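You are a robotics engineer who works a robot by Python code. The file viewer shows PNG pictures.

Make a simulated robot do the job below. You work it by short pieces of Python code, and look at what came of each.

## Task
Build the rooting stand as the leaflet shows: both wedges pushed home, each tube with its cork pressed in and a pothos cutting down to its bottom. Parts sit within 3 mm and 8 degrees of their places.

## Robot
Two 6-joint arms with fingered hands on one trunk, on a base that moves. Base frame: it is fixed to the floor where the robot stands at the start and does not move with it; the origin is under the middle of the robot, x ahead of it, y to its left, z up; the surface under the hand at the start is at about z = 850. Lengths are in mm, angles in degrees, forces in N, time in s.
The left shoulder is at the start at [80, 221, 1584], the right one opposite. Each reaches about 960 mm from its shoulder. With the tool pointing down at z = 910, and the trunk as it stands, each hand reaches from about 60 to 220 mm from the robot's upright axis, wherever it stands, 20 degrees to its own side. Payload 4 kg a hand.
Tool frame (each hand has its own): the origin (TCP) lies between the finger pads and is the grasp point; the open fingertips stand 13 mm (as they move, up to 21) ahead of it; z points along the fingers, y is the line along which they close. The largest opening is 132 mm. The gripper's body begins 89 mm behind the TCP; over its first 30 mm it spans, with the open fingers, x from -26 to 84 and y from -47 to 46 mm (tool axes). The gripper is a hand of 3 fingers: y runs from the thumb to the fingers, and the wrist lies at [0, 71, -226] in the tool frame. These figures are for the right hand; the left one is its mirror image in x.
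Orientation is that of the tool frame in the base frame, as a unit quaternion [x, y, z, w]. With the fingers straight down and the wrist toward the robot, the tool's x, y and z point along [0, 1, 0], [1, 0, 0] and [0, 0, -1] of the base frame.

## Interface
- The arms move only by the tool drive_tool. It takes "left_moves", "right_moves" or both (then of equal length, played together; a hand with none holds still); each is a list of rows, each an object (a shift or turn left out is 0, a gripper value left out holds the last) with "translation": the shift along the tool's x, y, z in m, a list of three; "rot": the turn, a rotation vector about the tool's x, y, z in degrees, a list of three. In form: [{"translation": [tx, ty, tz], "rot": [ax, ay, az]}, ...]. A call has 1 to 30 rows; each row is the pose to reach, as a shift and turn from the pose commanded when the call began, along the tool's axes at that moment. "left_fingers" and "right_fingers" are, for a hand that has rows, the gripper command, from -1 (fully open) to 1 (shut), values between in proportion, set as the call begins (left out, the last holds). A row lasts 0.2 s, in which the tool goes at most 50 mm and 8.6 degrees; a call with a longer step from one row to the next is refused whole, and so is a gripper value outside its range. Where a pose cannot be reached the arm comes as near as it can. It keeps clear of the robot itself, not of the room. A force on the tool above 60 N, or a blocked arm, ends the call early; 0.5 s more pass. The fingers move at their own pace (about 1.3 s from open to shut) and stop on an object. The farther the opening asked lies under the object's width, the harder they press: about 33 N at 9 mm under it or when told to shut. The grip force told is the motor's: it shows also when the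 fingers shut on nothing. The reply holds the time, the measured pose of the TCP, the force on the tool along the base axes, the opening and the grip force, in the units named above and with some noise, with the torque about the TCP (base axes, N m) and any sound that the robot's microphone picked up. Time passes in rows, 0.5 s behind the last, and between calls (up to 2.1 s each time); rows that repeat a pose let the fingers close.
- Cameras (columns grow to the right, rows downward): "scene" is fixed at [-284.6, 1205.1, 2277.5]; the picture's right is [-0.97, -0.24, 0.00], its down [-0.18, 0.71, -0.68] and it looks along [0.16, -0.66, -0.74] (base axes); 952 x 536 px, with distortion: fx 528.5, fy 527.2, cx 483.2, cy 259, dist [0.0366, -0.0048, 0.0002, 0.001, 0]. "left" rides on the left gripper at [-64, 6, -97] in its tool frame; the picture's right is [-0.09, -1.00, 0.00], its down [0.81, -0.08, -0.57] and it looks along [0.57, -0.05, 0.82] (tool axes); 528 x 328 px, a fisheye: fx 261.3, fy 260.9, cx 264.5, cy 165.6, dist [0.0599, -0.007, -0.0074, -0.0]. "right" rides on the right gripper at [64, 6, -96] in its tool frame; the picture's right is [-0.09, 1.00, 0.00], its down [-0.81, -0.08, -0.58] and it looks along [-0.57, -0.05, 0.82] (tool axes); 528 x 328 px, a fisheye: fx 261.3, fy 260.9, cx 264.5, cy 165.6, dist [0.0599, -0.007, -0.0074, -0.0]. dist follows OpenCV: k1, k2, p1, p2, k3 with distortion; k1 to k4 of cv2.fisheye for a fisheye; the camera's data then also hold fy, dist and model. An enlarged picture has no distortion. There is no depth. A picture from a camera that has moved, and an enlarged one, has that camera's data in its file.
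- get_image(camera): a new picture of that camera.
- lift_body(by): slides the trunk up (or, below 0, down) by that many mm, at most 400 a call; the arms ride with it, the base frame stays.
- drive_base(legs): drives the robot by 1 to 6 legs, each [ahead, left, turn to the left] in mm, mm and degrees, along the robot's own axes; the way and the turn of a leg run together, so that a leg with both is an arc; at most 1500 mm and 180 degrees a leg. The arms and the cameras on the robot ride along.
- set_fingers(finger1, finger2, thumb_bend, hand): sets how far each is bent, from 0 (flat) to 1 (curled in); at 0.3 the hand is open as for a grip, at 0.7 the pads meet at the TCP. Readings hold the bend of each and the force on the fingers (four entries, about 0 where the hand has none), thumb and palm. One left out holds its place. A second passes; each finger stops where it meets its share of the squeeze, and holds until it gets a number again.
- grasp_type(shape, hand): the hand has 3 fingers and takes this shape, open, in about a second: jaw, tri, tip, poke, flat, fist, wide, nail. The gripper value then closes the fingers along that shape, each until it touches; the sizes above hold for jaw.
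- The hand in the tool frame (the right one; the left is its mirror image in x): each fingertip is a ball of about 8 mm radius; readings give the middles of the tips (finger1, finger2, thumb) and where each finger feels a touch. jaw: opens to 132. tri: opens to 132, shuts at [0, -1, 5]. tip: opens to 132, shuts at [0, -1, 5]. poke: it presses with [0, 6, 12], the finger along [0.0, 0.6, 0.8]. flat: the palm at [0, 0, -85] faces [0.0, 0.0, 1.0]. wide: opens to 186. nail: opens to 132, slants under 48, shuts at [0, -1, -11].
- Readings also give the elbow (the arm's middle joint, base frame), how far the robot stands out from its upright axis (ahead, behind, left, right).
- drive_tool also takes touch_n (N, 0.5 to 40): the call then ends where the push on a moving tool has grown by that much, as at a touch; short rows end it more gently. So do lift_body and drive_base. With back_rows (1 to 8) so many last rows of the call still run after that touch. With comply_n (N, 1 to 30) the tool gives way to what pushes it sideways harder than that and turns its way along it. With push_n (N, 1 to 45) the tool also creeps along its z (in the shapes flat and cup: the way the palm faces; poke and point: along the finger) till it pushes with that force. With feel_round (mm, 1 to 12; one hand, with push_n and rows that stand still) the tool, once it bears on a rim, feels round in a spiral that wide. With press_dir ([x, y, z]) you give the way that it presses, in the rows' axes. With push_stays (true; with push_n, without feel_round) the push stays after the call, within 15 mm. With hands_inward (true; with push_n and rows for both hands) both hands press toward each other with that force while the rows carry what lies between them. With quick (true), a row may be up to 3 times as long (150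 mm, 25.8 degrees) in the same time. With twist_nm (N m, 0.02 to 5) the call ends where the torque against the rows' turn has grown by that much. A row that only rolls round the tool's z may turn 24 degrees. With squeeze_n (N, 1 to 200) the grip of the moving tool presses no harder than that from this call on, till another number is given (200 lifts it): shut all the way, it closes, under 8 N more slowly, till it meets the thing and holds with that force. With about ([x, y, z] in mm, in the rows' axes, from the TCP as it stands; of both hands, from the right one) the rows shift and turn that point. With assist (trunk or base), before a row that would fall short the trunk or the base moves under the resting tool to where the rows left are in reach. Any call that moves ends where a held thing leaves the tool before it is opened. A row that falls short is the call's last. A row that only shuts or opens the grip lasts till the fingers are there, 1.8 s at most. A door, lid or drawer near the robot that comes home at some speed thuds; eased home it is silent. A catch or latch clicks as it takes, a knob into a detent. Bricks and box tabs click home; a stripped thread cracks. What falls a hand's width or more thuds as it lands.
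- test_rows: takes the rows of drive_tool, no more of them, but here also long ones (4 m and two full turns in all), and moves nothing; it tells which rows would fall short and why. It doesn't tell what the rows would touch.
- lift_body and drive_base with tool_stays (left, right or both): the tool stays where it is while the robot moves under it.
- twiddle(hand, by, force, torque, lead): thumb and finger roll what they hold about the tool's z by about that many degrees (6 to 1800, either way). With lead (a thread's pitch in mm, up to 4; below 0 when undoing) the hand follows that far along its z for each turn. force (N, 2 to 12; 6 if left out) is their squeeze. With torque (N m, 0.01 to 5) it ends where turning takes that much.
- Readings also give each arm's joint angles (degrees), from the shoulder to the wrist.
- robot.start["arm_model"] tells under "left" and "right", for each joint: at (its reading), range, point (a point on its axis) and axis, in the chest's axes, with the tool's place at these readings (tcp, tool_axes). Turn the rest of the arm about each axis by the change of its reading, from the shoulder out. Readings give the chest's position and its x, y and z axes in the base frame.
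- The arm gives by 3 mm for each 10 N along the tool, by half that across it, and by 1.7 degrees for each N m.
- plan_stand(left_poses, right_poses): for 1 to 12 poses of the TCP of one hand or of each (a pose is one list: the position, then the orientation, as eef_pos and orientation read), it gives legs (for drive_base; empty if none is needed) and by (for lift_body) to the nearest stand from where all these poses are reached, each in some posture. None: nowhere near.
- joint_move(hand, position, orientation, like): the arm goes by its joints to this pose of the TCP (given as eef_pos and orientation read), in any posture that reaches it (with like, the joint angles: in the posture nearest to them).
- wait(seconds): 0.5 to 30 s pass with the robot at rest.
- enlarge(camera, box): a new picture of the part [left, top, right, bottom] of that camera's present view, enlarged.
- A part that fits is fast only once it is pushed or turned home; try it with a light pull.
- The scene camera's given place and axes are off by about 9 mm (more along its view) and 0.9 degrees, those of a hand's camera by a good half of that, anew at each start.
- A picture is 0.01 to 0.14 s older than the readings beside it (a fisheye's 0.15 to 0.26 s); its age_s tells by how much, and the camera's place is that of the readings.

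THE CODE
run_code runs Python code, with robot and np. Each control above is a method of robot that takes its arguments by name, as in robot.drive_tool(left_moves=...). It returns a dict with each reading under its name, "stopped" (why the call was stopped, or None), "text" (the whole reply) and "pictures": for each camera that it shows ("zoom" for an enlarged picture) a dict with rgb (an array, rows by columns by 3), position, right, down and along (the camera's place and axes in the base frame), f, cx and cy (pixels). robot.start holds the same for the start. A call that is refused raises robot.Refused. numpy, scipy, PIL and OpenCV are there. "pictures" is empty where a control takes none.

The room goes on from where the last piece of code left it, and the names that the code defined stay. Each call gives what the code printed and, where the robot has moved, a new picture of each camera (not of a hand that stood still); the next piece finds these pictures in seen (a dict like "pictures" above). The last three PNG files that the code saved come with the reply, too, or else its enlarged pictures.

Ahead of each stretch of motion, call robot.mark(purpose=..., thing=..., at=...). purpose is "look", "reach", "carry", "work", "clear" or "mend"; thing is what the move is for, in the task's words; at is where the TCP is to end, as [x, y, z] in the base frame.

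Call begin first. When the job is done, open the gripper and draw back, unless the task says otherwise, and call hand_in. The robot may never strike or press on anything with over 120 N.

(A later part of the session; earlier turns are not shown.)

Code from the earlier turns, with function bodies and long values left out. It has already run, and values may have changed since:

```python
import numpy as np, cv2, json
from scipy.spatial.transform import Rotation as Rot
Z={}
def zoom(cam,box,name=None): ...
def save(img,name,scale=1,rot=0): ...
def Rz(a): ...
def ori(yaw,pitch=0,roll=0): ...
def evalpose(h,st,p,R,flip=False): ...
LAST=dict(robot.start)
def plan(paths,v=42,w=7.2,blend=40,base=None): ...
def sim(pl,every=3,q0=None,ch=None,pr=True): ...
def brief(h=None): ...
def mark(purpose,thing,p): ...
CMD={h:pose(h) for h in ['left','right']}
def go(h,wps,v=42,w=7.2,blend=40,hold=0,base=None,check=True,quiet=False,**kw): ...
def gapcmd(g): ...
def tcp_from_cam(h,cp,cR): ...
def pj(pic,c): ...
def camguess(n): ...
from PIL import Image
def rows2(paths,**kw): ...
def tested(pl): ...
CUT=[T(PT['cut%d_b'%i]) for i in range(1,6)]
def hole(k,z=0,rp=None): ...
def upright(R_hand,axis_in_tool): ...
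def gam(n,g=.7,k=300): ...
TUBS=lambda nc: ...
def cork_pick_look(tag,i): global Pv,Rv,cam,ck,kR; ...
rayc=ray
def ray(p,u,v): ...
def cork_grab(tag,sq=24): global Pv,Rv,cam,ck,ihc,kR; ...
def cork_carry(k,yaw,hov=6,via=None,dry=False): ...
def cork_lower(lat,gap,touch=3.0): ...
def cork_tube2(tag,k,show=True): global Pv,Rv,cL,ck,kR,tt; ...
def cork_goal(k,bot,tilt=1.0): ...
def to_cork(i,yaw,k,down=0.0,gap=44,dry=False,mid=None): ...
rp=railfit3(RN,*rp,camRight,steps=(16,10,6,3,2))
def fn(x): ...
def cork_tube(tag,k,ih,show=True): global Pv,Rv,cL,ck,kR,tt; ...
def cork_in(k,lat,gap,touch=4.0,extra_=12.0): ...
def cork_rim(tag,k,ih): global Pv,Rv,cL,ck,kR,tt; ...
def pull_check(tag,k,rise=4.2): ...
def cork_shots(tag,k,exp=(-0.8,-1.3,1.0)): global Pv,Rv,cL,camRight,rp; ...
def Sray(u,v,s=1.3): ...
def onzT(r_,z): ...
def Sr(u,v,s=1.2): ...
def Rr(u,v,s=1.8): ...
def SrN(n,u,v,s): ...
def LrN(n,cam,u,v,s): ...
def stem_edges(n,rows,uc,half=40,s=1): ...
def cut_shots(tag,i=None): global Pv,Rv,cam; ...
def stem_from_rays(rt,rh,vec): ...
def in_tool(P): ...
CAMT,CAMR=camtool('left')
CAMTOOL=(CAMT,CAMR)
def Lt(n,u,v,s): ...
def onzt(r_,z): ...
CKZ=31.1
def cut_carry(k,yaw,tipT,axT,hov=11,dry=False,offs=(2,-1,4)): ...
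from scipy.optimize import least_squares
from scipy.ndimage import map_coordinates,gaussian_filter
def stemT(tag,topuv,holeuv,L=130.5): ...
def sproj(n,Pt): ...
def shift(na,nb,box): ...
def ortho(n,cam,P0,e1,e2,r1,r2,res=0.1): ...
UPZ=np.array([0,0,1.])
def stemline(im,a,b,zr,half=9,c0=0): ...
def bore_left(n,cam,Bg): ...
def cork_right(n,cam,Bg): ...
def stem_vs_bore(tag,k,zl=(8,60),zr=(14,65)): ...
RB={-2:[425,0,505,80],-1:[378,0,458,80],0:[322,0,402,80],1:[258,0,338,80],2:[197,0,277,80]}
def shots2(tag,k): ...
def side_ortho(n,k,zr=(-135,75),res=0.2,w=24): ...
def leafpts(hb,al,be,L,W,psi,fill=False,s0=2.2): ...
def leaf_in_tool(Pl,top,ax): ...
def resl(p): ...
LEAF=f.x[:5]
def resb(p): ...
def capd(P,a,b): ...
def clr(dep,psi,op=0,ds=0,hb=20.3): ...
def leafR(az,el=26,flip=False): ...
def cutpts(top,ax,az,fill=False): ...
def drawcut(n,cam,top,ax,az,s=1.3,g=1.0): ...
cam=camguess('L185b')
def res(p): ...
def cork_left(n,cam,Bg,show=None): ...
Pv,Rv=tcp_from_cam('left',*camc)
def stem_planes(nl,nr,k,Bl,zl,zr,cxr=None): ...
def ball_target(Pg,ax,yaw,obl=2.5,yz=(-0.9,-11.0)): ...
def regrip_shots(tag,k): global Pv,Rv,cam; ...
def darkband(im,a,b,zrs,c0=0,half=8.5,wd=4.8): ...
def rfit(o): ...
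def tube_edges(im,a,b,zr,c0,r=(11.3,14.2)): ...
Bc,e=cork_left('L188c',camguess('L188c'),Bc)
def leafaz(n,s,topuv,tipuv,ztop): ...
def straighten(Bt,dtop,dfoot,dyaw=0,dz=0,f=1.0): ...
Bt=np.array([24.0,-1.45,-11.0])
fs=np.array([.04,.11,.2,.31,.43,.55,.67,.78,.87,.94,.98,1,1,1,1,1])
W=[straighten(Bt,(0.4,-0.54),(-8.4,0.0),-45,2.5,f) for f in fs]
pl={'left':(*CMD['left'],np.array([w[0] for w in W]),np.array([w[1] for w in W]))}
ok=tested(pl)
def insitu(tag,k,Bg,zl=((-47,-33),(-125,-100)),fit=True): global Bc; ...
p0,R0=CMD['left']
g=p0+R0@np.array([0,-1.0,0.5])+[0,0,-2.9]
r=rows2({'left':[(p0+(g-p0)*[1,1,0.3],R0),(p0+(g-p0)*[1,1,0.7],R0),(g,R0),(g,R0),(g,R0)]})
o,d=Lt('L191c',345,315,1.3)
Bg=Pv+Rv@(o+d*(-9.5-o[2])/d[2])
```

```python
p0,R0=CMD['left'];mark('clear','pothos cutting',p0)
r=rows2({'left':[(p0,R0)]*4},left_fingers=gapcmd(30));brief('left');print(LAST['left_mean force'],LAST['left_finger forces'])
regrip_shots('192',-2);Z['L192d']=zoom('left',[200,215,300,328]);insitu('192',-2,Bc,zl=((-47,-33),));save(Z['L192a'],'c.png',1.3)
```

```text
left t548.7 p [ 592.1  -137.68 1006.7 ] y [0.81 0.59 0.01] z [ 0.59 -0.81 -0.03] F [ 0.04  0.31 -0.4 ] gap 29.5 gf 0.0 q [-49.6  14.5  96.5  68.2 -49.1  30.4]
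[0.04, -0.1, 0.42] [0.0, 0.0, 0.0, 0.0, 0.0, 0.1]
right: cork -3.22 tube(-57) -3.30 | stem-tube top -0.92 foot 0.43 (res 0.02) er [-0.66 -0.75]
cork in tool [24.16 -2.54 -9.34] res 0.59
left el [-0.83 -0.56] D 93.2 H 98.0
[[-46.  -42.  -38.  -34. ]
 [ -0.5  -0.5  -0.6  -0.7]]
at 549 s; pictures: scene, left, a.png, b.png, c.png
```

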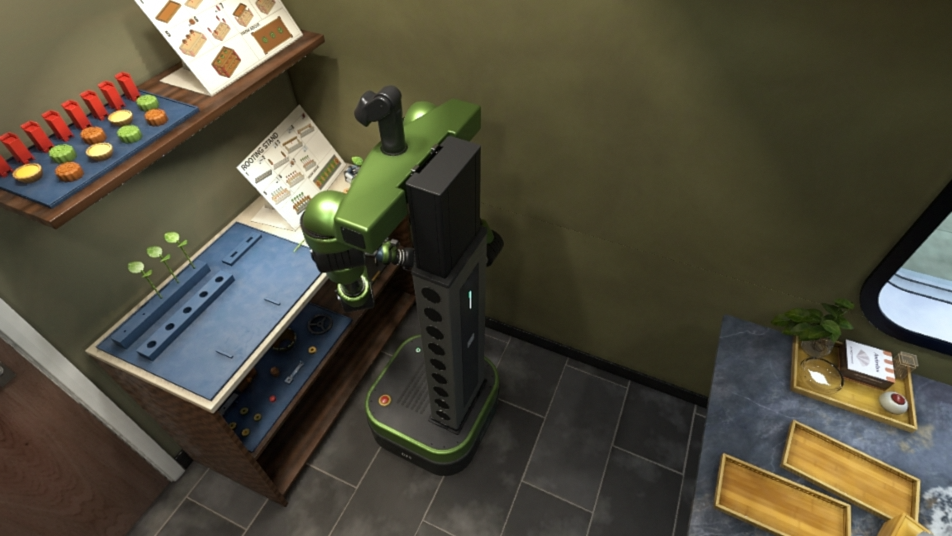

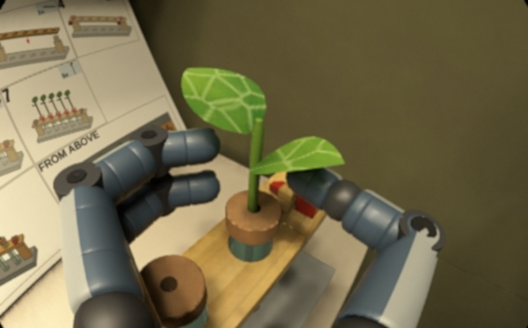

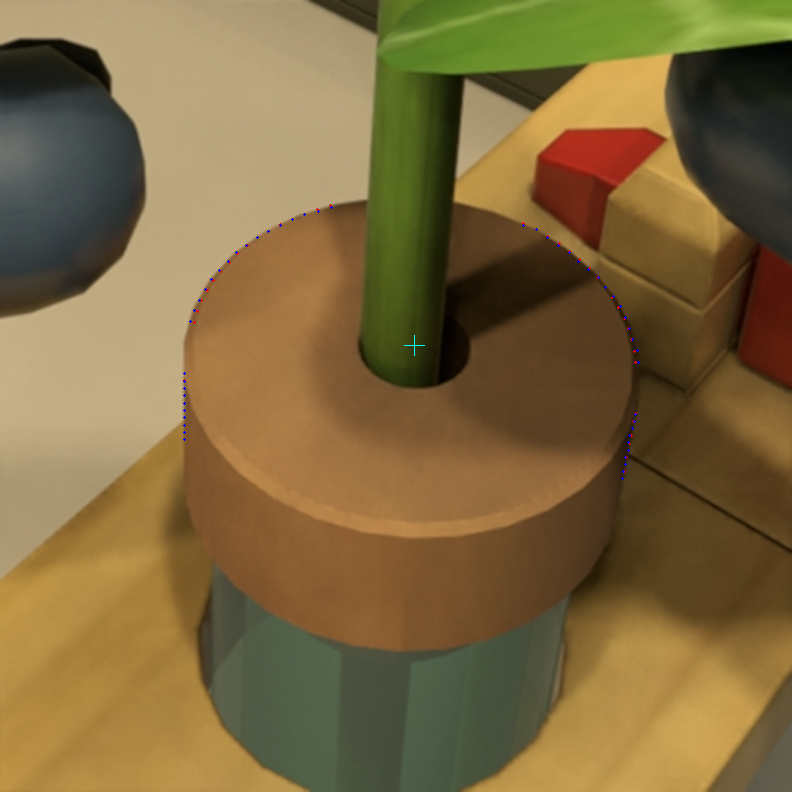

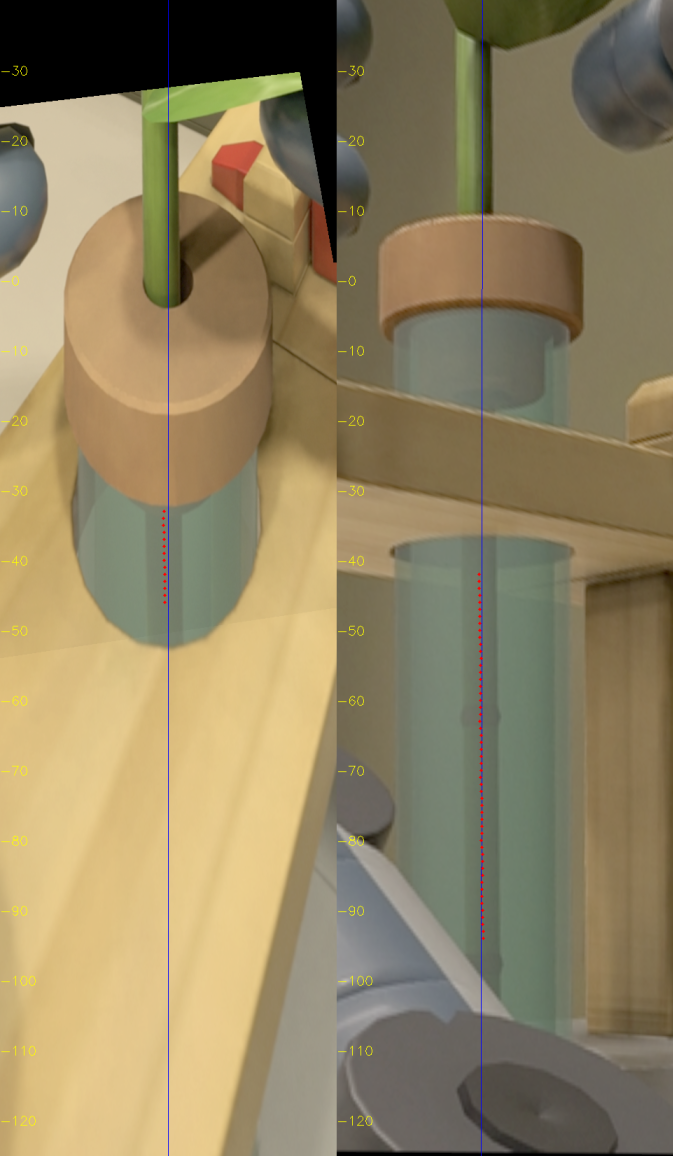

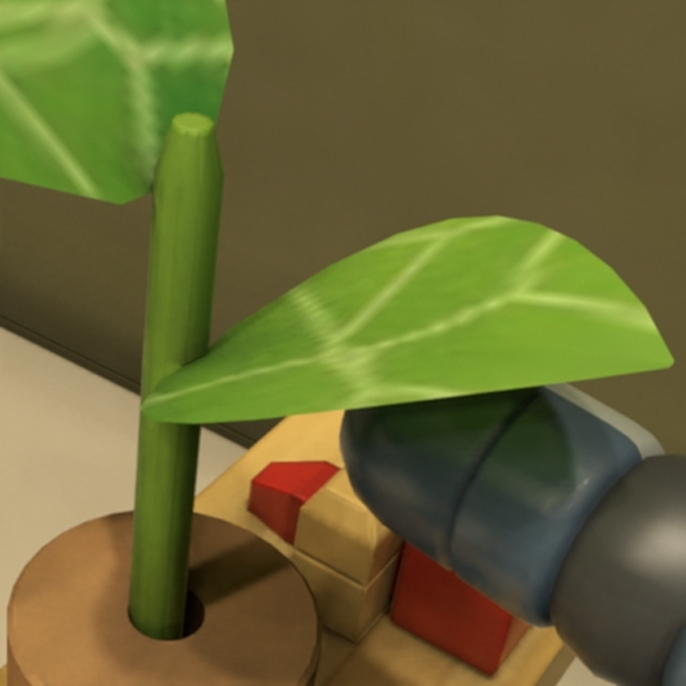

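```python
AXH=np.array([7.2,-1,130.4]);AXH/=np.linalg.norm(AXH)
def cut_pre(i,yaw=62):
    Pg=CUT[i]+AXH*(133.5-26.0);pt,Rt=ball_target(Pg,AXH,yaw,obl=2.0);return pt-Rt[:,2]*72+[1.5,-3,1.5],Rt
def leave_and_pre(i,yaw=62,dry=False):
    p0,R0=CMD['left'];z=R0[:,2];pre,Rt=cut_pre(i,yaw);y0=np.degrees(np.arctan2(R0[1,1],R0[0,1]));yw=lambda f:ori(y0+(yaw-y0)*f,88)
    WL=[(p0-z*3+[0,0,2.2],R0,2),(p0-z*22+[0,0,4.5],R0,8),(p0-z*58+[0,0,24],R0,25),(np.array([600,max(70,p0[1]+150),1060.]),yw(.35),80),(np.array([715,min(420,pre[1]-70),1045.]),yw(.85),80),(pre,Rt)]
    pl=plan({'left':WL},base=CMD);ok=tested(pl)
    if dry or not ok: sim(pl,2);print(ok,np.round(pl['left'][2][:6]-p0,1));return
    mark('reach','pothos cutting',pre);r=go('left',WL,hold=3,fingers=gapcmd(30),quiet=True);brief('left');return r
leave_and_pre(2,dry=True)
```

```text
l 0 [ 585 -128 1011] q [-49  13  99  69 -50  31] m48 e0.0 dq2 el [293 347 925] wr [ 511   97 1017]
l 2 [ 567  -63 1037] q [-45   5 113  65 -54  38] m33 e0.0 dq6 el [264 386 912] wr [ 487  159 1044]
l 4 [ 587   17 1051] q [-37   0 122  66 -59  41] m24 e0.0 dq4 el [241 417 907] wr [ 489  232 1058]
l 6 [ 610   97 1057] q [-25  -4 128  70 -66  40] m18 e0.0 dq6 el [221 434 905] wr [ 497  305 1065]
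l 8 [ 635  177 1055] q [-11  -6 129  77 -74  37] m17 e0.0 dq6 el [212 439 905] wr [ 512  378 1063]
l 10 [ 661  256 1052] q [  2  -5 127  84 -83  35] m19 e0.0 dq6 el [220 439 905] wr [ 527  451 1060]
l 12 [ 687  335 1049] q [ 14  -1 123  88 -90  33] m24 e0.0 dq5 el [243 447 906] wr [ 543  523 1057]
l 14 [ 716  413 1043] q [ 24   5 115  92 -96  32] m18 e0.0 dq4 el [276 467 912] wr [ 563  594 1052]
l 16 [ 750  489 1034] q [  31   13  104   93 -101   29] m13 e0.0 dq6 el [315 500 925] wr [ 592  665 1045]
l 18 [ 787  563 1022] q [  36   22   89   93 -105   24] m10 e0.0 dq7 el [355 541 949] wr [ 625  735 1037]
l 20 [ 818  625 1012] q [  39   31   73   91 -107   18] m7 e0.0 dq6 el [388 580 981] wr [ 654  794 1030]
l 21 [ 823  635 1010] q [  39   33   70   91 -108   17] m7 e0.0 dq2 el [394 587 988] wr [ 658  803 1029]
left rows 22 min margin 7.4 max step 8.8
True [[ -8.9  12.4   4.1]
 [-26.8  38.4  19. ]
 [-26.4  77.2  30.6]
 [-16.5 117.2  37.4]
 [ -6.6 157.2  43.9]
 [  4.2 197.3  48.3]]
at 549 s; pictures: scene
```

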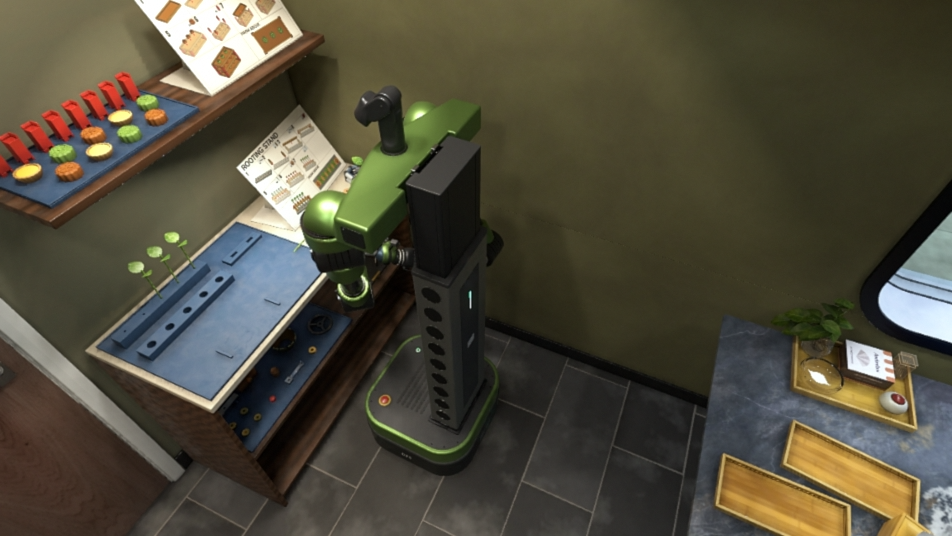

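```python
def leave_and_pre(i,yaw=65,dry=False):
    p0,R0=CMD['left'];z=R0[:,2];pre,Rt=cut_pre(i,yaw);y0=np.degrees(np.arctan2(R0[1,1],R0[0,1]));yw=lambda f:ori(y0+(yaw-y0)*f,88)
    WL=[(p0-z*4+[0,0,2.4],R0,2),(p0-z*40+[0,0,5],R0,8),(p0-z*72+[0,0,26],R0,25),(np.array([595,max(80,p0[1]+160),1060.]),yw(.35),80),(np.array([715,min(420,pre[1]-70),1045.]),yw(.85),80),(pre,Rt)]
    pl=plan({'left':WL},base=CMD);ok=tested(pl)
    if dry or not ok: sim(pl,2);print(ok,np.round(pl['left'][2][:6]-p0,1));return
    mark('reach','pothos cutting',pre);r=go('left',WL,hold=3,fingers=gapcmd(30),quiet=True);brief('left');return r
r=leave_and_pre(2)
def pre_shots(tag,i):
    global cam,Pv,Rv
    Z['L%sa'%tag]=zoom('left',[215,50,315,150]);Z['L%sb'%tag]=zoom('left',[210,150,300,240]);cam=camguess('L%sa'%tag);Pv,Rv=tcp_from_cam('left',*cam)
    save(Z['L%sa'%tag],'a.png',1.3);save(Z['L%sb'%tag],'b.png',1.3)
pre_shots('193',2);Z['R193']=zoom('right',[420,0,520,170]);save(gam('R193',.7,330),'c.png',1.7);print(Pv,CMD['left'][0]-Pv)
```

```text
left t554.6 p [ 819.09  632.78 1012.8 ] y [ 0.42  0.91 -0.01] z [ 0.9  -0.42 -0.09] F [-0.08  0.39  0.7 ] gap 29.2 gf 0.1 q [  39.3   29.1   77.4   90.8 -104.8   20. ]
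[ 821.32  634.3  1010.98] [ 0.54 -2.15 -0.64]
at 555 s; pictures: scene, left, a.png, b.png, c.png
```

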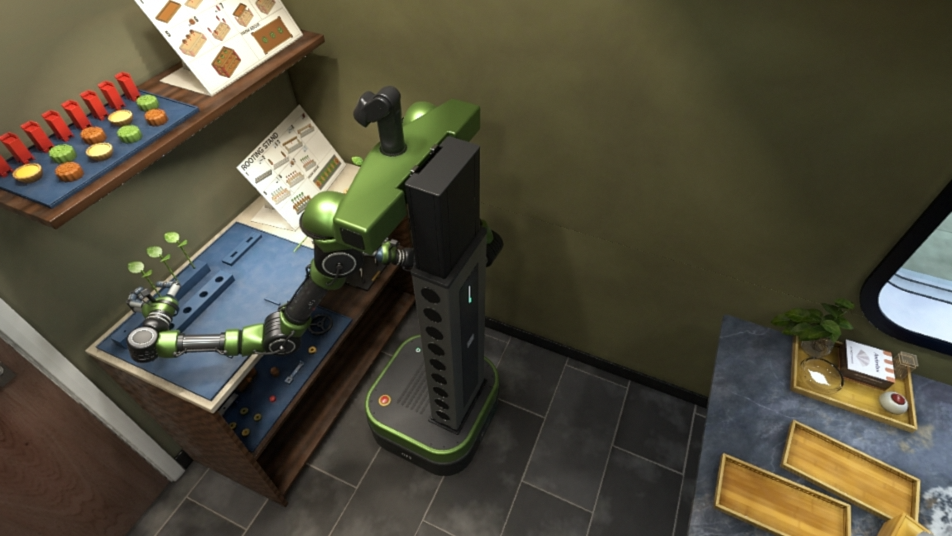

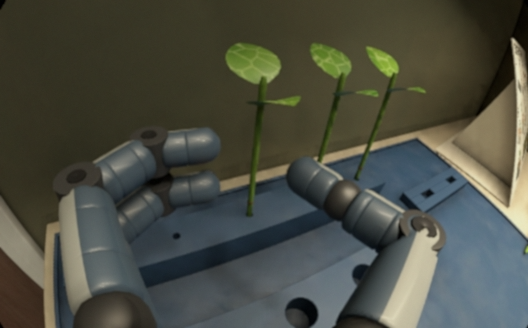

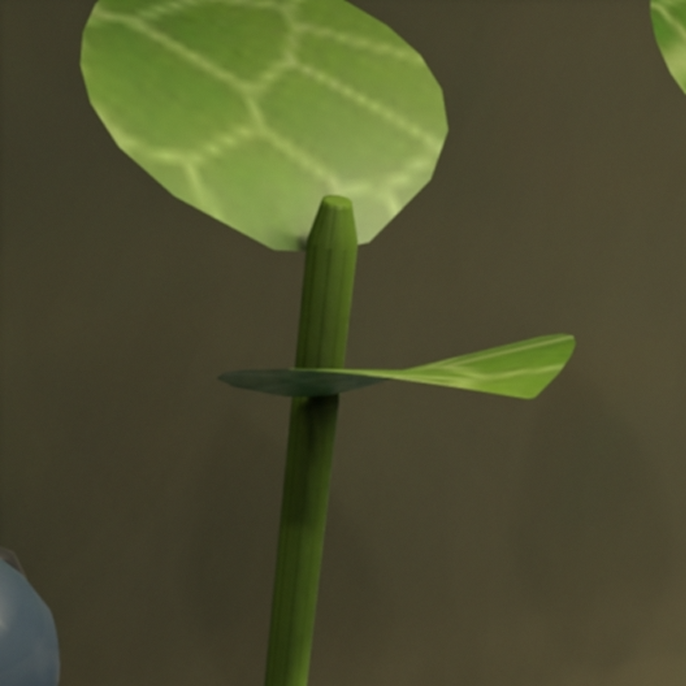

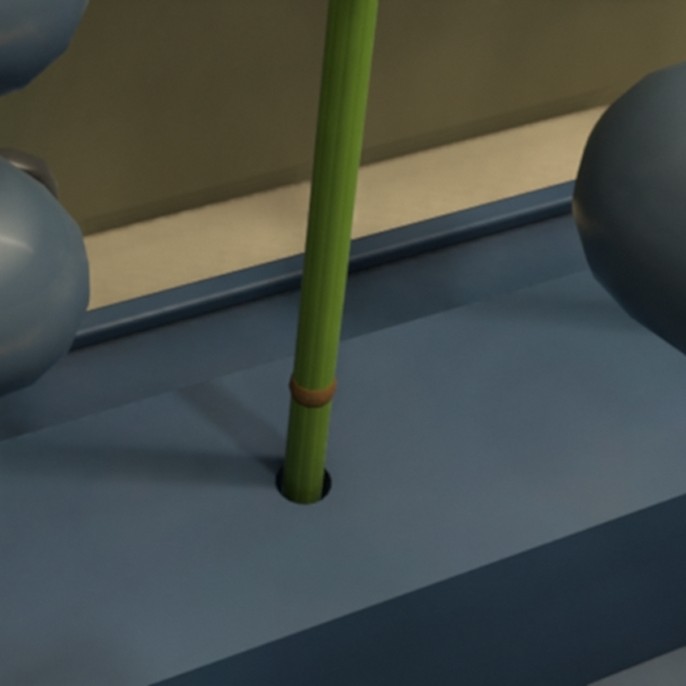

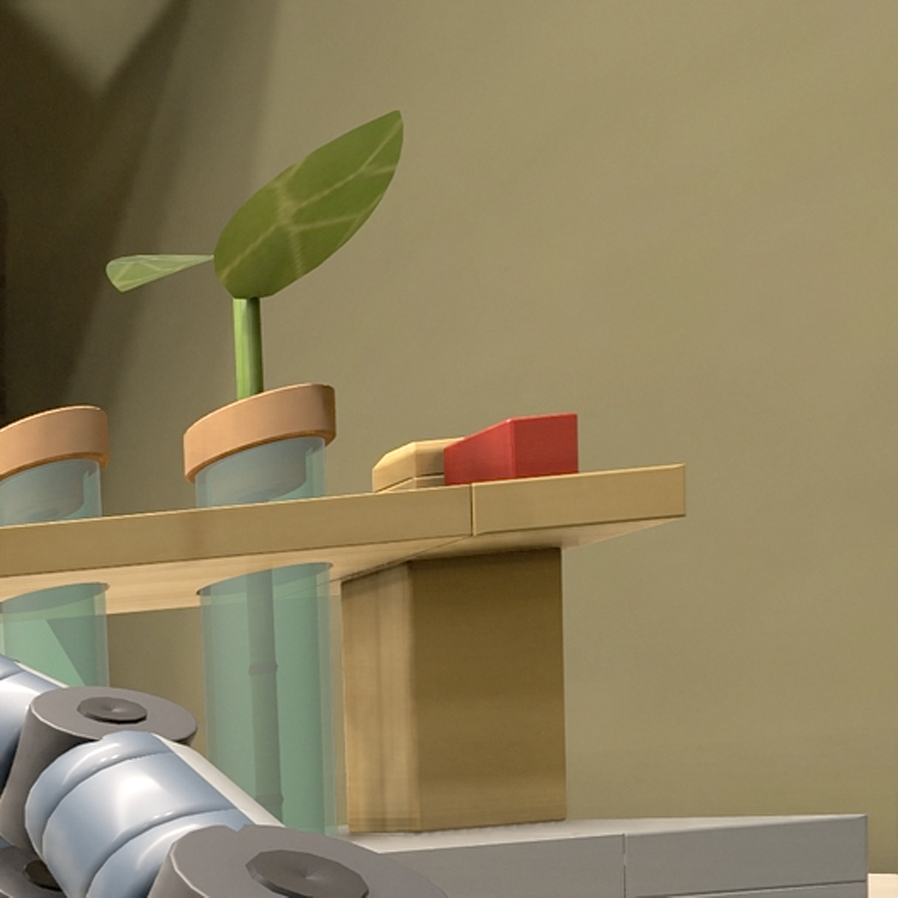

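```python
def stemT(tag,topuv,holeuv,L=133.5,ax=None):
    (o,a),(_,b)=Lt('L%sa'%tag,*topuv,1.3),Lt('L%sb'%tag,*holeuv,1.3)
    vec=Rv.T@((AXH if ax is None else ax)*L);A=np.stack([a,-b],1);s=np.linalg.lstsq(A,vec,rcond=None)[0];t_,h_=o+a*s[0],o+b*s[1]
    f=lambda x:t_+(x-t_[0])/(h_[0]-t_[0])*(h_-t_)
    return t_,h_,f
def leafskew(n,t_,ax,tipuv,s=1.3):
    """heading of the small leaf about the stem (ax: down the stem, tool frame); + toward the fingers"""
    def res(p):
        P=leaf_in_tool(leafpts(*LEAF,p[0]),t_,ax)[-1];return ((pj(Z[n],(P[None]-CAMT)@CAMR)[0]+.5)*s-.5-tipuv)*[1,.3]
    f=least_squares(res,[-25.]);return f.x[0].round(1),f.fun.round(1)
t_,h_,f_=stemT('193',(337,201),(304,482));ax=(h_-t_)/np.linalg.norm(h_-t_);print(t_,h_,ax.round(4),Pv+Rv@t_,Pv+Rv@h_,leafskew('L193a',t_,ax,(531,398)))
def approach(t_,ax,dep=26.2):
    G=t_+ax*dep;p0,R0=CMD['left'];Q=Rot.from_euler('z',np.arctan2(ax[1],ax[0])).as_matrix()
    g=p0+Rv@(G-Q@np.array([0,-1.0,-10.8]));return g,R0@Q
g,Rg=approach(t_,ax);print(g-CMD['left'][0],evalpose('left',(137,218,0,1281),g,Rg))
mark('reach','pothos cutting',g);p0,R0=CMD['left']
r=go('left',[(g-Rg[:,2]*14-[0,0,1.5],Rg,6),(g,Rg)],v=26,hold=4,quiet=True,fingers=gapcmd(24));brief('left');print(LAST['left_fingertips'])
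def grip_shots(tag):
    global cam,Pv,Rv
    Z['L%sa'%tag]=zoom('left',[225,100,345,220]);Z['L%sb'%tag]=zoom('left',[195,215,285,315]);cam=camguess('L%sa'%tag);Pv,Rv=tcp_from_cam('left',*cam)
    save(Z['L%sa'%tag],'a.png',1.3);save(Z['L%sb'%tag],'b.png',1.3)
grip_shots('194')
```

```text
[-22.79  -3.41  63.73] [110.61  -2.41  68.65] [1.   0.01 0.04] [ 879.43  603.89 1028.  ] [872.73 606.2  894.7 ] (np.float64(-28.5), array([-0.1, -1.8]))
[ 66.98 -33.59 -10.11] m  16 D 645 q[ 33  35  65  88 -98  13] el[419 572 997] wr[ 707  758 1019]
left t556.5 p [ 885.64  600.19 1002.8 ] y [ 0.42  0.91 -0.01] z [ 0.9  -0.42 -0.09] F [-0.    0.51 -0.3 ] gap 24.9 gf 0.1 q [ 32.6  34.8  66.   88.1 -98.2  13.9]
[[-11.9, 20.2, -11.1], [11.4, 20.4, -11.2], [0.3, -20.4, -11.9]]
at 557 s; pictures: scene, left, a.png, b.png
```

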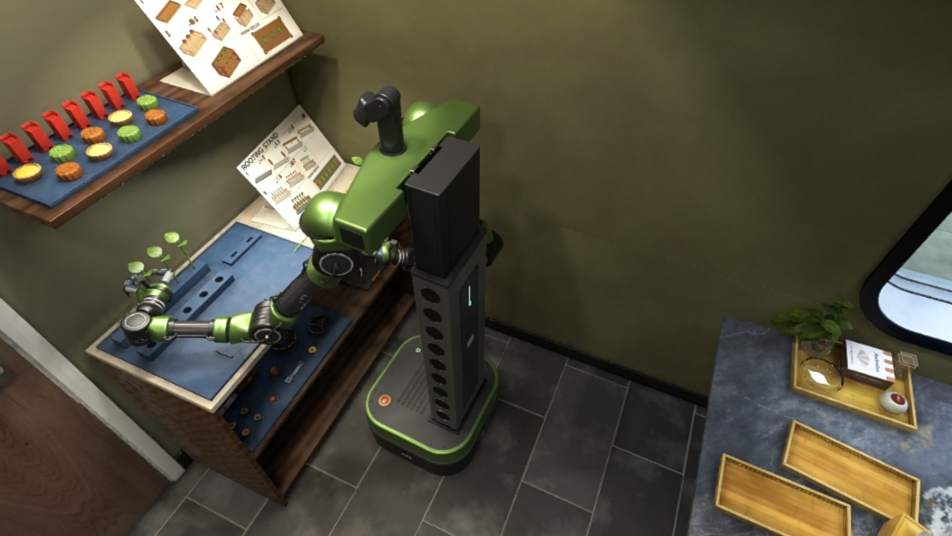

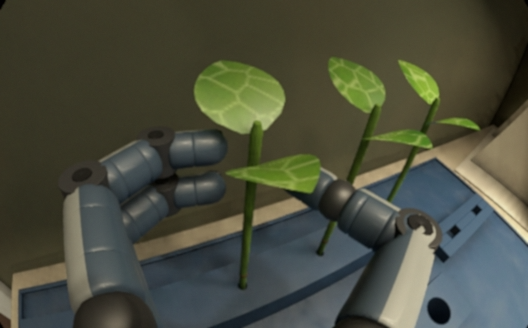

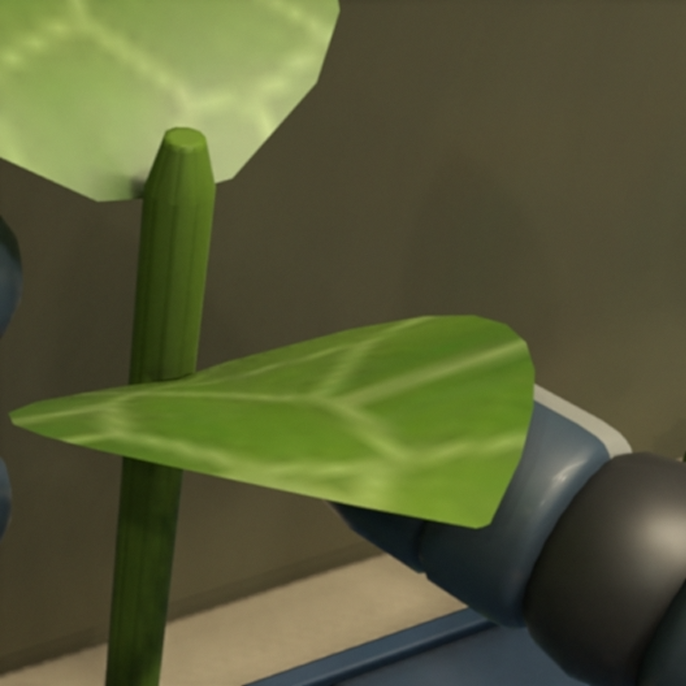

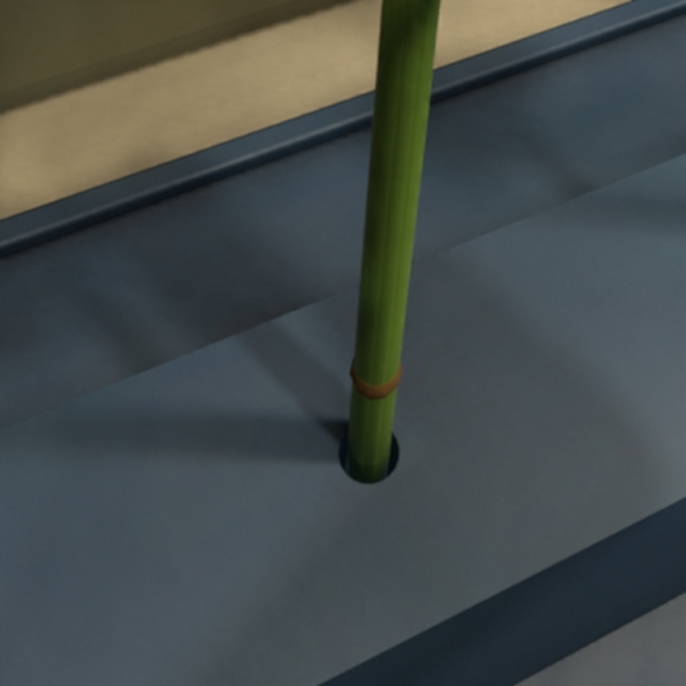

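```python
t_,h_,f_=stemT('194',(185,138),(370,454));ax=(h_-t_)/np.linalg.norm(h_-t_);print(t_,h_,f_(0),ax.round(4),leafskew('L194a',t_,ax,(485,527)))
def stemwidth(n,v,u0,u1,s=1.3):
    im=gaussian_filter(Z[n]['rgb'].astype(float),(2,0.6,0));row=im[int(v/s)];G=np.linalg.norm(np.gradient(row,axis=0),axis=1);e=[]
    for u in(u0,u1):
        i=int(u/s)-7+G[int(u/s)-7:int(u/s)+8].argmax();w=G[i-2:i+3]**2;e.append((np.arange(i-2,i+3)*w).sum()/w.sum())
    a,b=[rayc(n,CAMTOOL,(x,int(v/s)))[1] for x in e];a=a/np.linalg.norm(a);b=b/np.linalg.norm(b);ang=np.arccos(a@b);m=(a+b)/np.linalg.norm(a+b)
    return (CAMT+m*2.4/np.sin(ang/2)).round(2)
for n,v,u0,u1 in(('L194a',250,138,210),('L194a',330,133,201),('L188a',250,154,224),('L188a',330,148,215),('L192a',250,150,220),('L178a',430,311,371),('L180a',430,331,391)):print(n,stemwidth(n,v,u0,u1))
```

```text
[-26.24  -0.16 -13.45] [107.19   0.03  -9.3 ] [  0.    -0.12 -12.63] [1.   0.   0.03] (np.float64(-28.8), array([-0.6, -5.9]))
L194a [-21.29   0.09 -20.57]
L194a [-14.52   0.1  -20.23]
L188a [-19.02  -1.12 -16.53]
L188a [-12.37  -1.06 -16.82]
L192a [-19.34  -0.64 -17.15]
L178a [-35.68   0.2  -15.49]
L180a [-36.01  -1.38 -15.94]
at 557 s; pictures: none, as the robot has not moved
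```

```python
p0,R0=CMD['left'];g=p0+R0@np.array([0,0.7,-2.1])
r=rows2({'left':[(g,R0)]*2})
r=rows2({'left':[(g,R0)]*6},left_fingers=gapcmd(0.8),squeeze_n=2);brief('left');print(LAST['left_fingertips'],LAST['left_finger forces'],r.get('left_touch'),LAST['left_mean force'])
grip_shots('195')
```

```text
left t559.5 p [ 883.95  602.   1002.9 ] y [ 0.42  0.91 -0.01] z [ 0.9  -0.42 -0.09] F [-0.47  0.31  0.  ] gap 3.6 gf 1.6 q [ 32.8  34.8  66.1  88.1 -98.4  14. ]
[[-12.1, 7.8, -10.6], [12.6, 9.3, -11.3], [-0.1, -11.3, -12.0]] [1.0, 0.4, 0.0, 0.0, 1.6, 0.0] [[-11.2, 2.1, -12.8], [11.6, 1.9, -10.7], [-0.5, -3.9, -12.6]] [0.03, -0.07, -0.03]
at 560 s; pictures: scene, left, a.png, b.png
```

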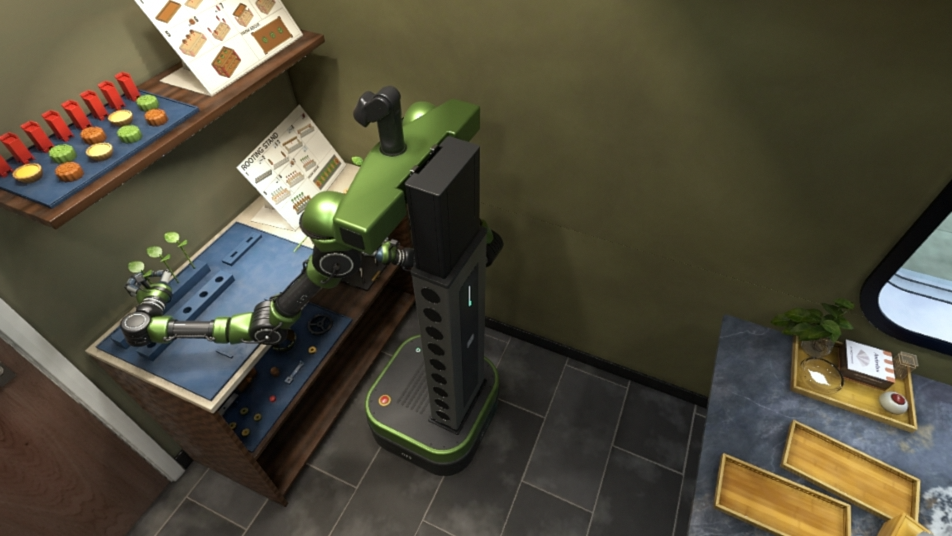

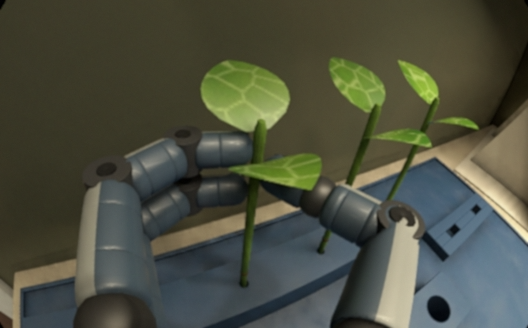

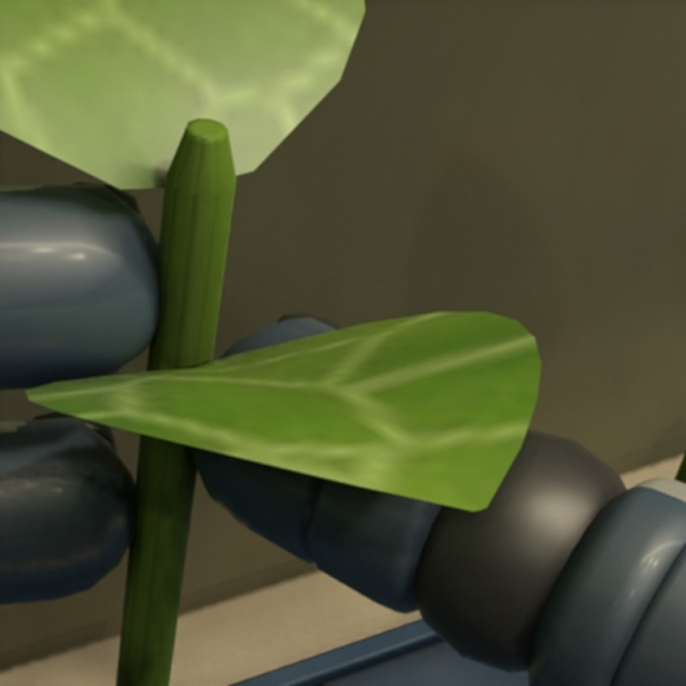

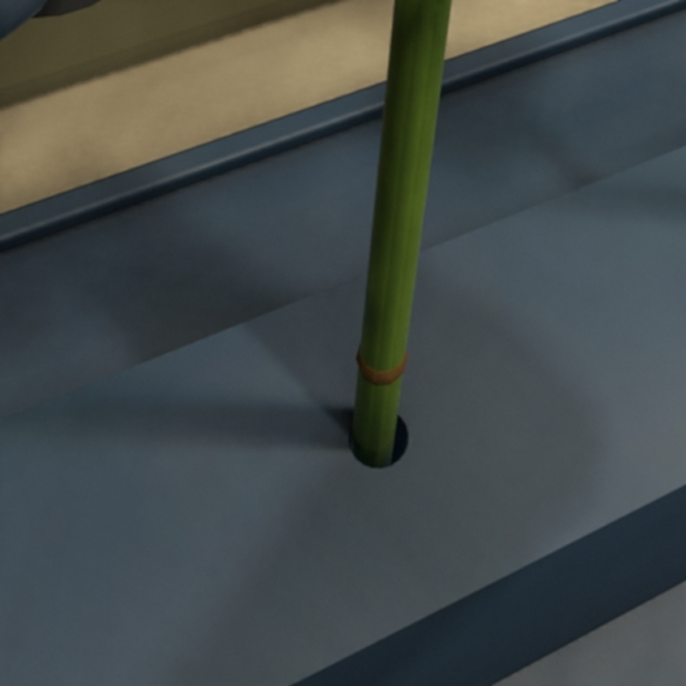

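```python
t_,h_,f_=stemT('195',(207,129),(376,440));axT=(h_-t_)/np.linalg.norm(h_-t_);sk=leafskew('L195a',t_,axT,(482,510));print(t_,h_,f_(0),axT.round(4),sk)
axH=axT.copy();axT=np.array([1,0.008,axT[2]]);axT/=np.linalg.norm(axT);tipT=f_(0)+axT*(174.1+t_[0])
def cut_carry(k,yaw,tipT,axT,axH=None,hov=11,dry=False,offs=(-1,0,4)):
    Rh=upright(ori(yaw,90),-axT);ph=hole(k,CKZ+hov,rp)-Rh@tipT+np.array(offs,float);p0,R0=CMD['left'];upv=-(R0@(axT if axH is None else axH));L=tipT[0]
    WL=[(p0+upv*56,R0,9),(np.array([p0[0]-68,p0[1]-14,937.+L]),R0,45),(np.array([700,min(340,p0[1]-130),947.+L]),Rh,110),(np.array([622,max(185,ph[1]+90),1003.+L]),Rh,60),(ph+[3,30,8],Rh,20),(ph,Rh)]
    pl=plan({'left':WL},base=CMD)
    tips=np.array([p+R@tipT for p,R in zip(pl['left'][2],pl['left'][3])]);print('tip path',np.round(tips[:6]).astype(int).tolist(),'...',np.round(tips[tips[:,1]<260]).astype(int).tolist(),len(tips))
    ok=tested(pl)
    if dry or not ok: sim(pl,2);print(ok);return
    mark('carry','pothos cutting',ph);r=go('left',WL,hold=6,quiet=True);brief('left');return r
r=cut_carry(-1,90.55+sk[0],tipT,axT,axH)
if r:
    print(LAST['left_finger forces'],r.get('left_touch'))
    def shots2(tag,k):
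        Z['L%sb'%tag]=zoom('left',[200,245,285,328]);Z['R'+tag]=zoom('right',RB[k]);Z['L%sa'%tag]=zoom('left',[225,100,345,220])
    shots2('196',-1);save(Z['L196a'],'a.png',1.0);save(Z['L196b'],'b.png',1.3)
    try: dl,sl=stem_vs_bore('196',-1,zl=(20,60),zr=(20,65))
    except Exception as e: print(e)
```

```text
[-26.28  -1.71 -11.77] [107.14  -0.58  -7.57] [  0.    -1.49 -10.94] [1.   0.01 0.03] (np.float64(-26.1), array([-0.3, -3.6]))
tip path [[870, 606, 870], [871, 605, 905], [836, 599, 924], [801, 582, 936], [780, 546, 940], [763, 508, 941]] ... [[641, 248, 982], [625, 212, 993], [613, 172, 1001], [605, 132, 1004], [601, 90, 1004], [596, 49, 1004], [592, 7, 1004], [588, -34, 1005], [585, -62, 1000], [584, -73, 997]] 22
left t566.0 p [ 592.76  -75.73 1143.5 ] y [ 0.43  0.9  -0.  ] z [ 0.9  -0.43 -0.03] F [-0.27 -0.16 -0.1 ] gap 3.2 gf 1.9 q [-60.2  16.3 119.6   7.4 -47.4  86.2]
[0.9, 0.8, 0.1, 0.0, 1.7, 0.1] [[-10.6, 1.6, -10.9], [11.6, 2.0, -10.3], [-0.9, -3.6, -11.9]]
bore(left) -model [ 5.28 -0.47  0.  ] r 2.97 | right cx -3.67 w 29.11 z [-8.6  3.4] | lat L -0.38 (n59 s0.02 w5.34) R 0.96 (n69 s0.02 w4.92)
stem - bore at cork top [-14.35   8.06] lean (deg, n,u) [ 3.21 -1.56]
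at 566 s; pictures: scene, left, a.png, b.png, o.png
```

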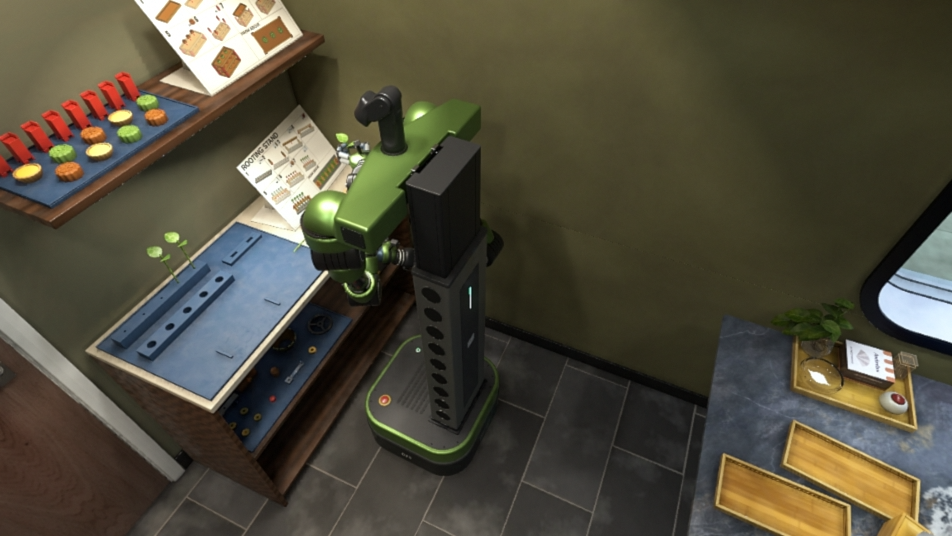

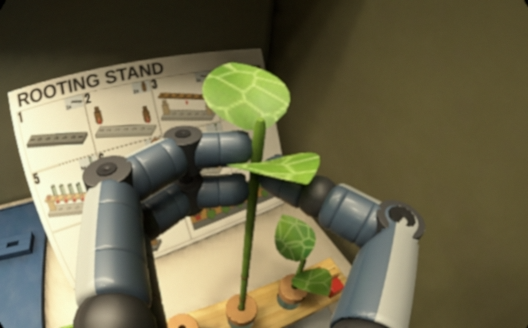

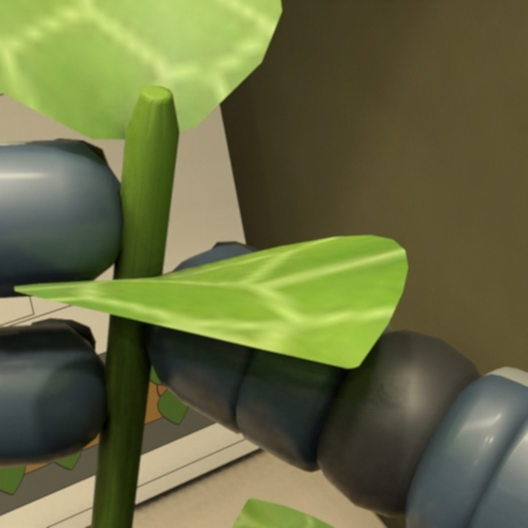

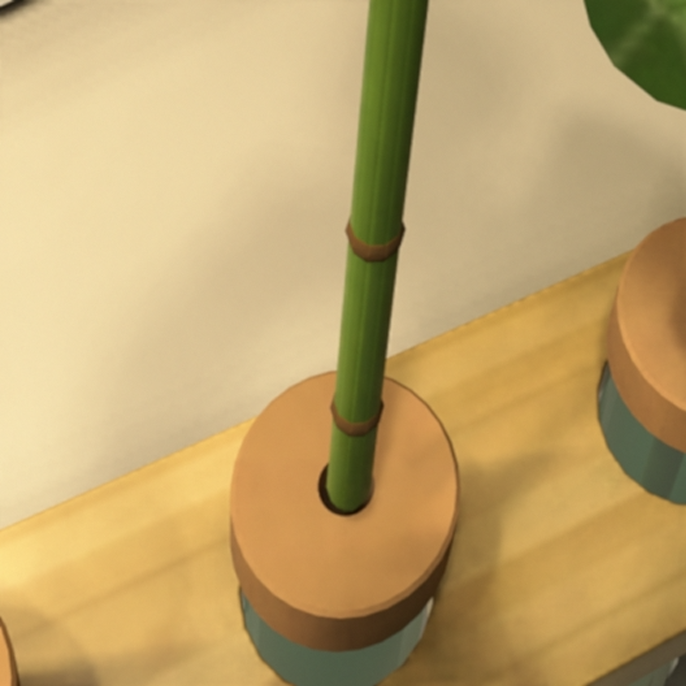

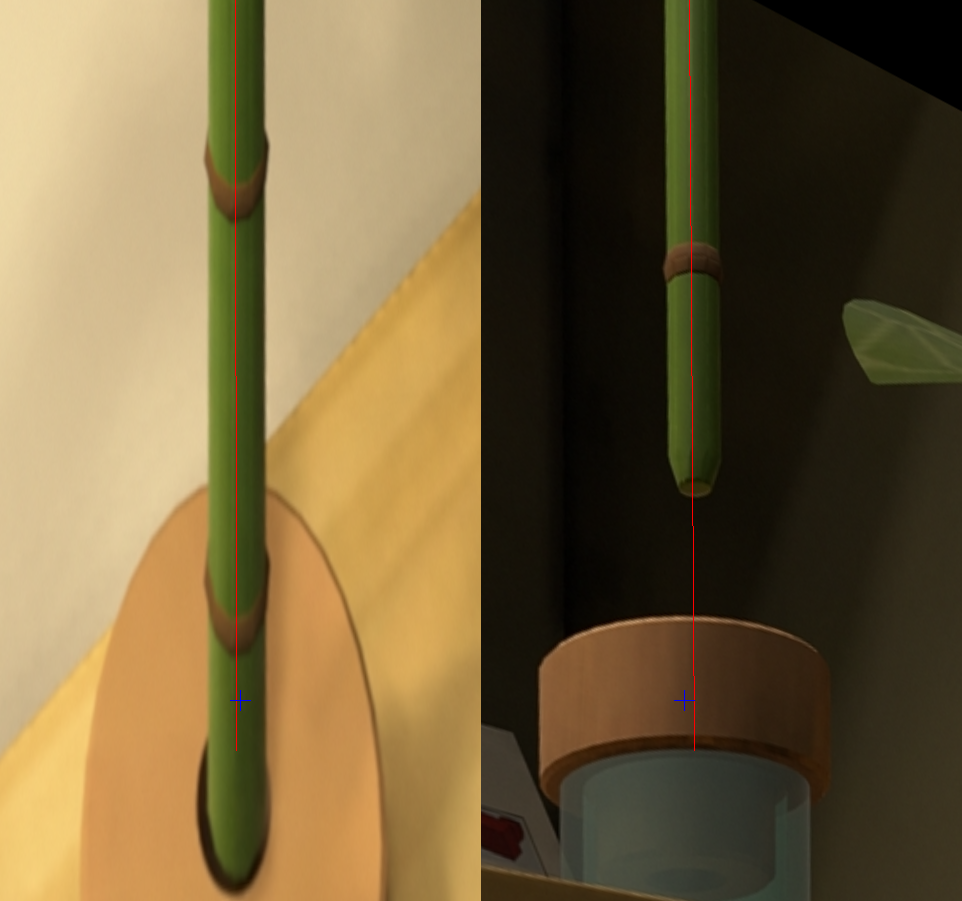

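```python
def ringsb(im,a,b,c,zr):
    pr=np.array([(lambda i:(im[j,i-4:i+5,0]-im[j,i-4:i+5,1]).mean()/(im[j,i-4:i+5,:2].mean()+10))(int(round((np.polyval(c,b[j])-a[0])/0.1))) for j in range(len(b))])
    from scipy.ndimage import label
    lab,n=label((gaussian_filter(pr,2)>-0.02)&(b>zr[0])&(b<zr[1])&(im[:,len(a)//2].max(1)>0));out=[]
    for i in range(1,n+1):
        bb=b[lab==i]
        if 1.2<bb[-1]-bb[0]<7 and bb[0]>zr[0]+.2 and bb[-1]<zr[1]-.2: out.append(bb.mean())
    return out
RINGS=(22.0,57.6)
def hover_fit(tag,k,boreuv,pin=(0,-1.4,-11.3),zl0=None,zr0=22):
    B0=hole(k,CKZ,rp)+[0.3,-0.6,0];nl='L%sb'%tag;cl=camguess(nl);cr=camguess('R'+tag);Pv,Rv=tcp_from_cam('left',*cl)
    o,d=LrN(nl,cl,*boreuv,1.3);Bl=o+d*(B0[2]+0.6-o[2])/d[2];Bf,e=cork_left(nl,cl,Bl,'a.png');d=Bf-o;Bl=o+d*(B0[2]+0.6-o[2])/d[2]
    d=Bl-cl[0];d[2]=0;Dl=np.linalg.norm(d);d/=Dl;dl_=d.copy();el=np.array([d[1],-d[0],0]);Hl=cl[0][2]-Bl[2]
    iml,a,b=ortho(nl,cl,Bl,el,UPZ,(-24,24),(-25,95));c1,o1,s1=stemline(iml,a,b,(zl0 or 25,85),12);rl=ringsb(iml,a,b,c1,(-10,95))
    cx,w,zz,er,_,_,_=cork_right('R'+tag,cr,B0);imr,a,b=ortho('R'+tag,cr,B0,er,UPZ,(-24,24),(-25,95));c2,o2,s2=stemline(imr,a,b,(zr0,85),14,cx);rr=ringsb(imr,a,b,c2,(15,95))
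    d=B0-cr[0];d[2]=0;Dr=np.linalg.norm(d);dr_=d/Dr;zc=cr[0][2]-B0[2]
    # cork top in the right view: its near rim
    col=gaussian_filter((imr[...,0]-imr[...,1])[:,int((cx+24)*10)-90:int((cx+24)*10)-60].mean(1),1.5);m=np.where((b>2)&(b<14))[0];bt=b[m[np.gradient(col)[m].argmin()]]
    near=np.sqrt(14.45**2-7.5**2);z0=(bt-zc)*(Dr-near)/Dr+zc+0.15;Hr=z0-zc
    pw=Pv+Rv@np.array(pin)-Bl
    def res(p):
        dx,sl,h=p[:2],p[2:4],p[4];out=[];P=lambda z:np.r_[dx+sl*z,z]
        for z in(30,70):
            q=P(z);f=Dl/(Dl+q@dl_);out.append((q@el*f-np.polyval(c1,Hl-(Hl-z)*f))/0.1)
            f=Dr/(Dr+q@dr_);out.append((q@er*f-(np.polyval(c2,(z+Hr)*f+zc)-cx)-0.004*z)/0.15)
        for bb,z in zip(rl,RINGS): q=P(h+z);out.append((Hl-(Hl-q[2])*Dl/(Dl+q@dl_-2.8)-bb)/0.5)
        for bb,z in zip(rr,RINGS): q=P(h+z);out.append(((q[2]+Hr)*Dr/(Dr+q@dr_-2.8)+zc-bb)/0.3)
        out+=list((P(pw[2])[:2]-pw[:2])/0.7);return np.array(out)
    f=least_squares(res,[0,0,0,0,12.]);p=f.x
    print('cork fit dz %.1f res %.2f bore-model'%(Bf[2]-Bl[2],e),(Bl-B0).round(1),'rings L',np.round(rl,1),'R',np.round(rr,1),'z0 %.1f'%z0,'res',f.fun.round(1))
    print('stem-bore at cork top',p[:2].round(2),'lean deg',np.degrees(p[2:4]).round(2),'tip height %.1f'%p[4],'pinch over cork %.1f'%pw[2])
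    V=np.hstack([iml,imr])[::-1];V=(255*(V/255)**0.75).astype(np.uint8).copy()
    for off,c,x0,z0_,rs in((0,c1,0,0,rl),(len(a),c2,cx,z0,rr)):
        f=lambda x,z:(int(round(off+(x+24)*10)),int(round((95-z)*10)));cv2.line(V,f(np.polyval(c,95),95),f(np.polyval(c,-5),-5),(255,0,0),1);cv2.drawMarker(V,f(x0,z0_),(0,0,255),cv2.MARKER_CROSS,20)
        for z in rs: cv2.drawMarker(V,f(np.polyval(c,z),z),(0,255,255),cv2.MARKER_CROSS,20)
    Image.fromarray(cv2.resize(V,None,fx=.7,fy=.7,interpolation=cv2.INTER_AREA)).save('o.png');return p,pw
print('check on the earlier good case');hover_fit('182',-2,(320,470),pin=(0,-1.1,-9.1),zl0=18,zr0=18)
ph_,pw_=hover_fit('196',-1,(346,488))
```

```text
check on the earlier good case
cork fit dz -0.1 res 0.27 bore-model [0.2 1.9 0.6] rings L [29.3 64.6] R [36.6 72. ] z0 4.6 res [ 0.7 -1.3  0.3 -0.3 -0.6 -1.  -0.7  1.6  1.  -0.2]
stem-bore at cork top [ 2.17 -0.38] lean deg [-0.98  0.36] tip height 9.2 pinch over cork 140.0
cork fit dz -1.3 res 0.25 bore-model [1.9 2.  0.6] rings L [15.4 57. ] R [44.4] z0 3.1 res [ 0.1 -0.3  0.3 -0.3  0.1 -0.2  0.1  0.2  0.1]
stem-bore at cork top [-6.55  3.19] lean deg [ 1.42 -0.69] tip height 14.5 pinch over cork 161.3
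at 566 s; pictures: a.png, o.png
```

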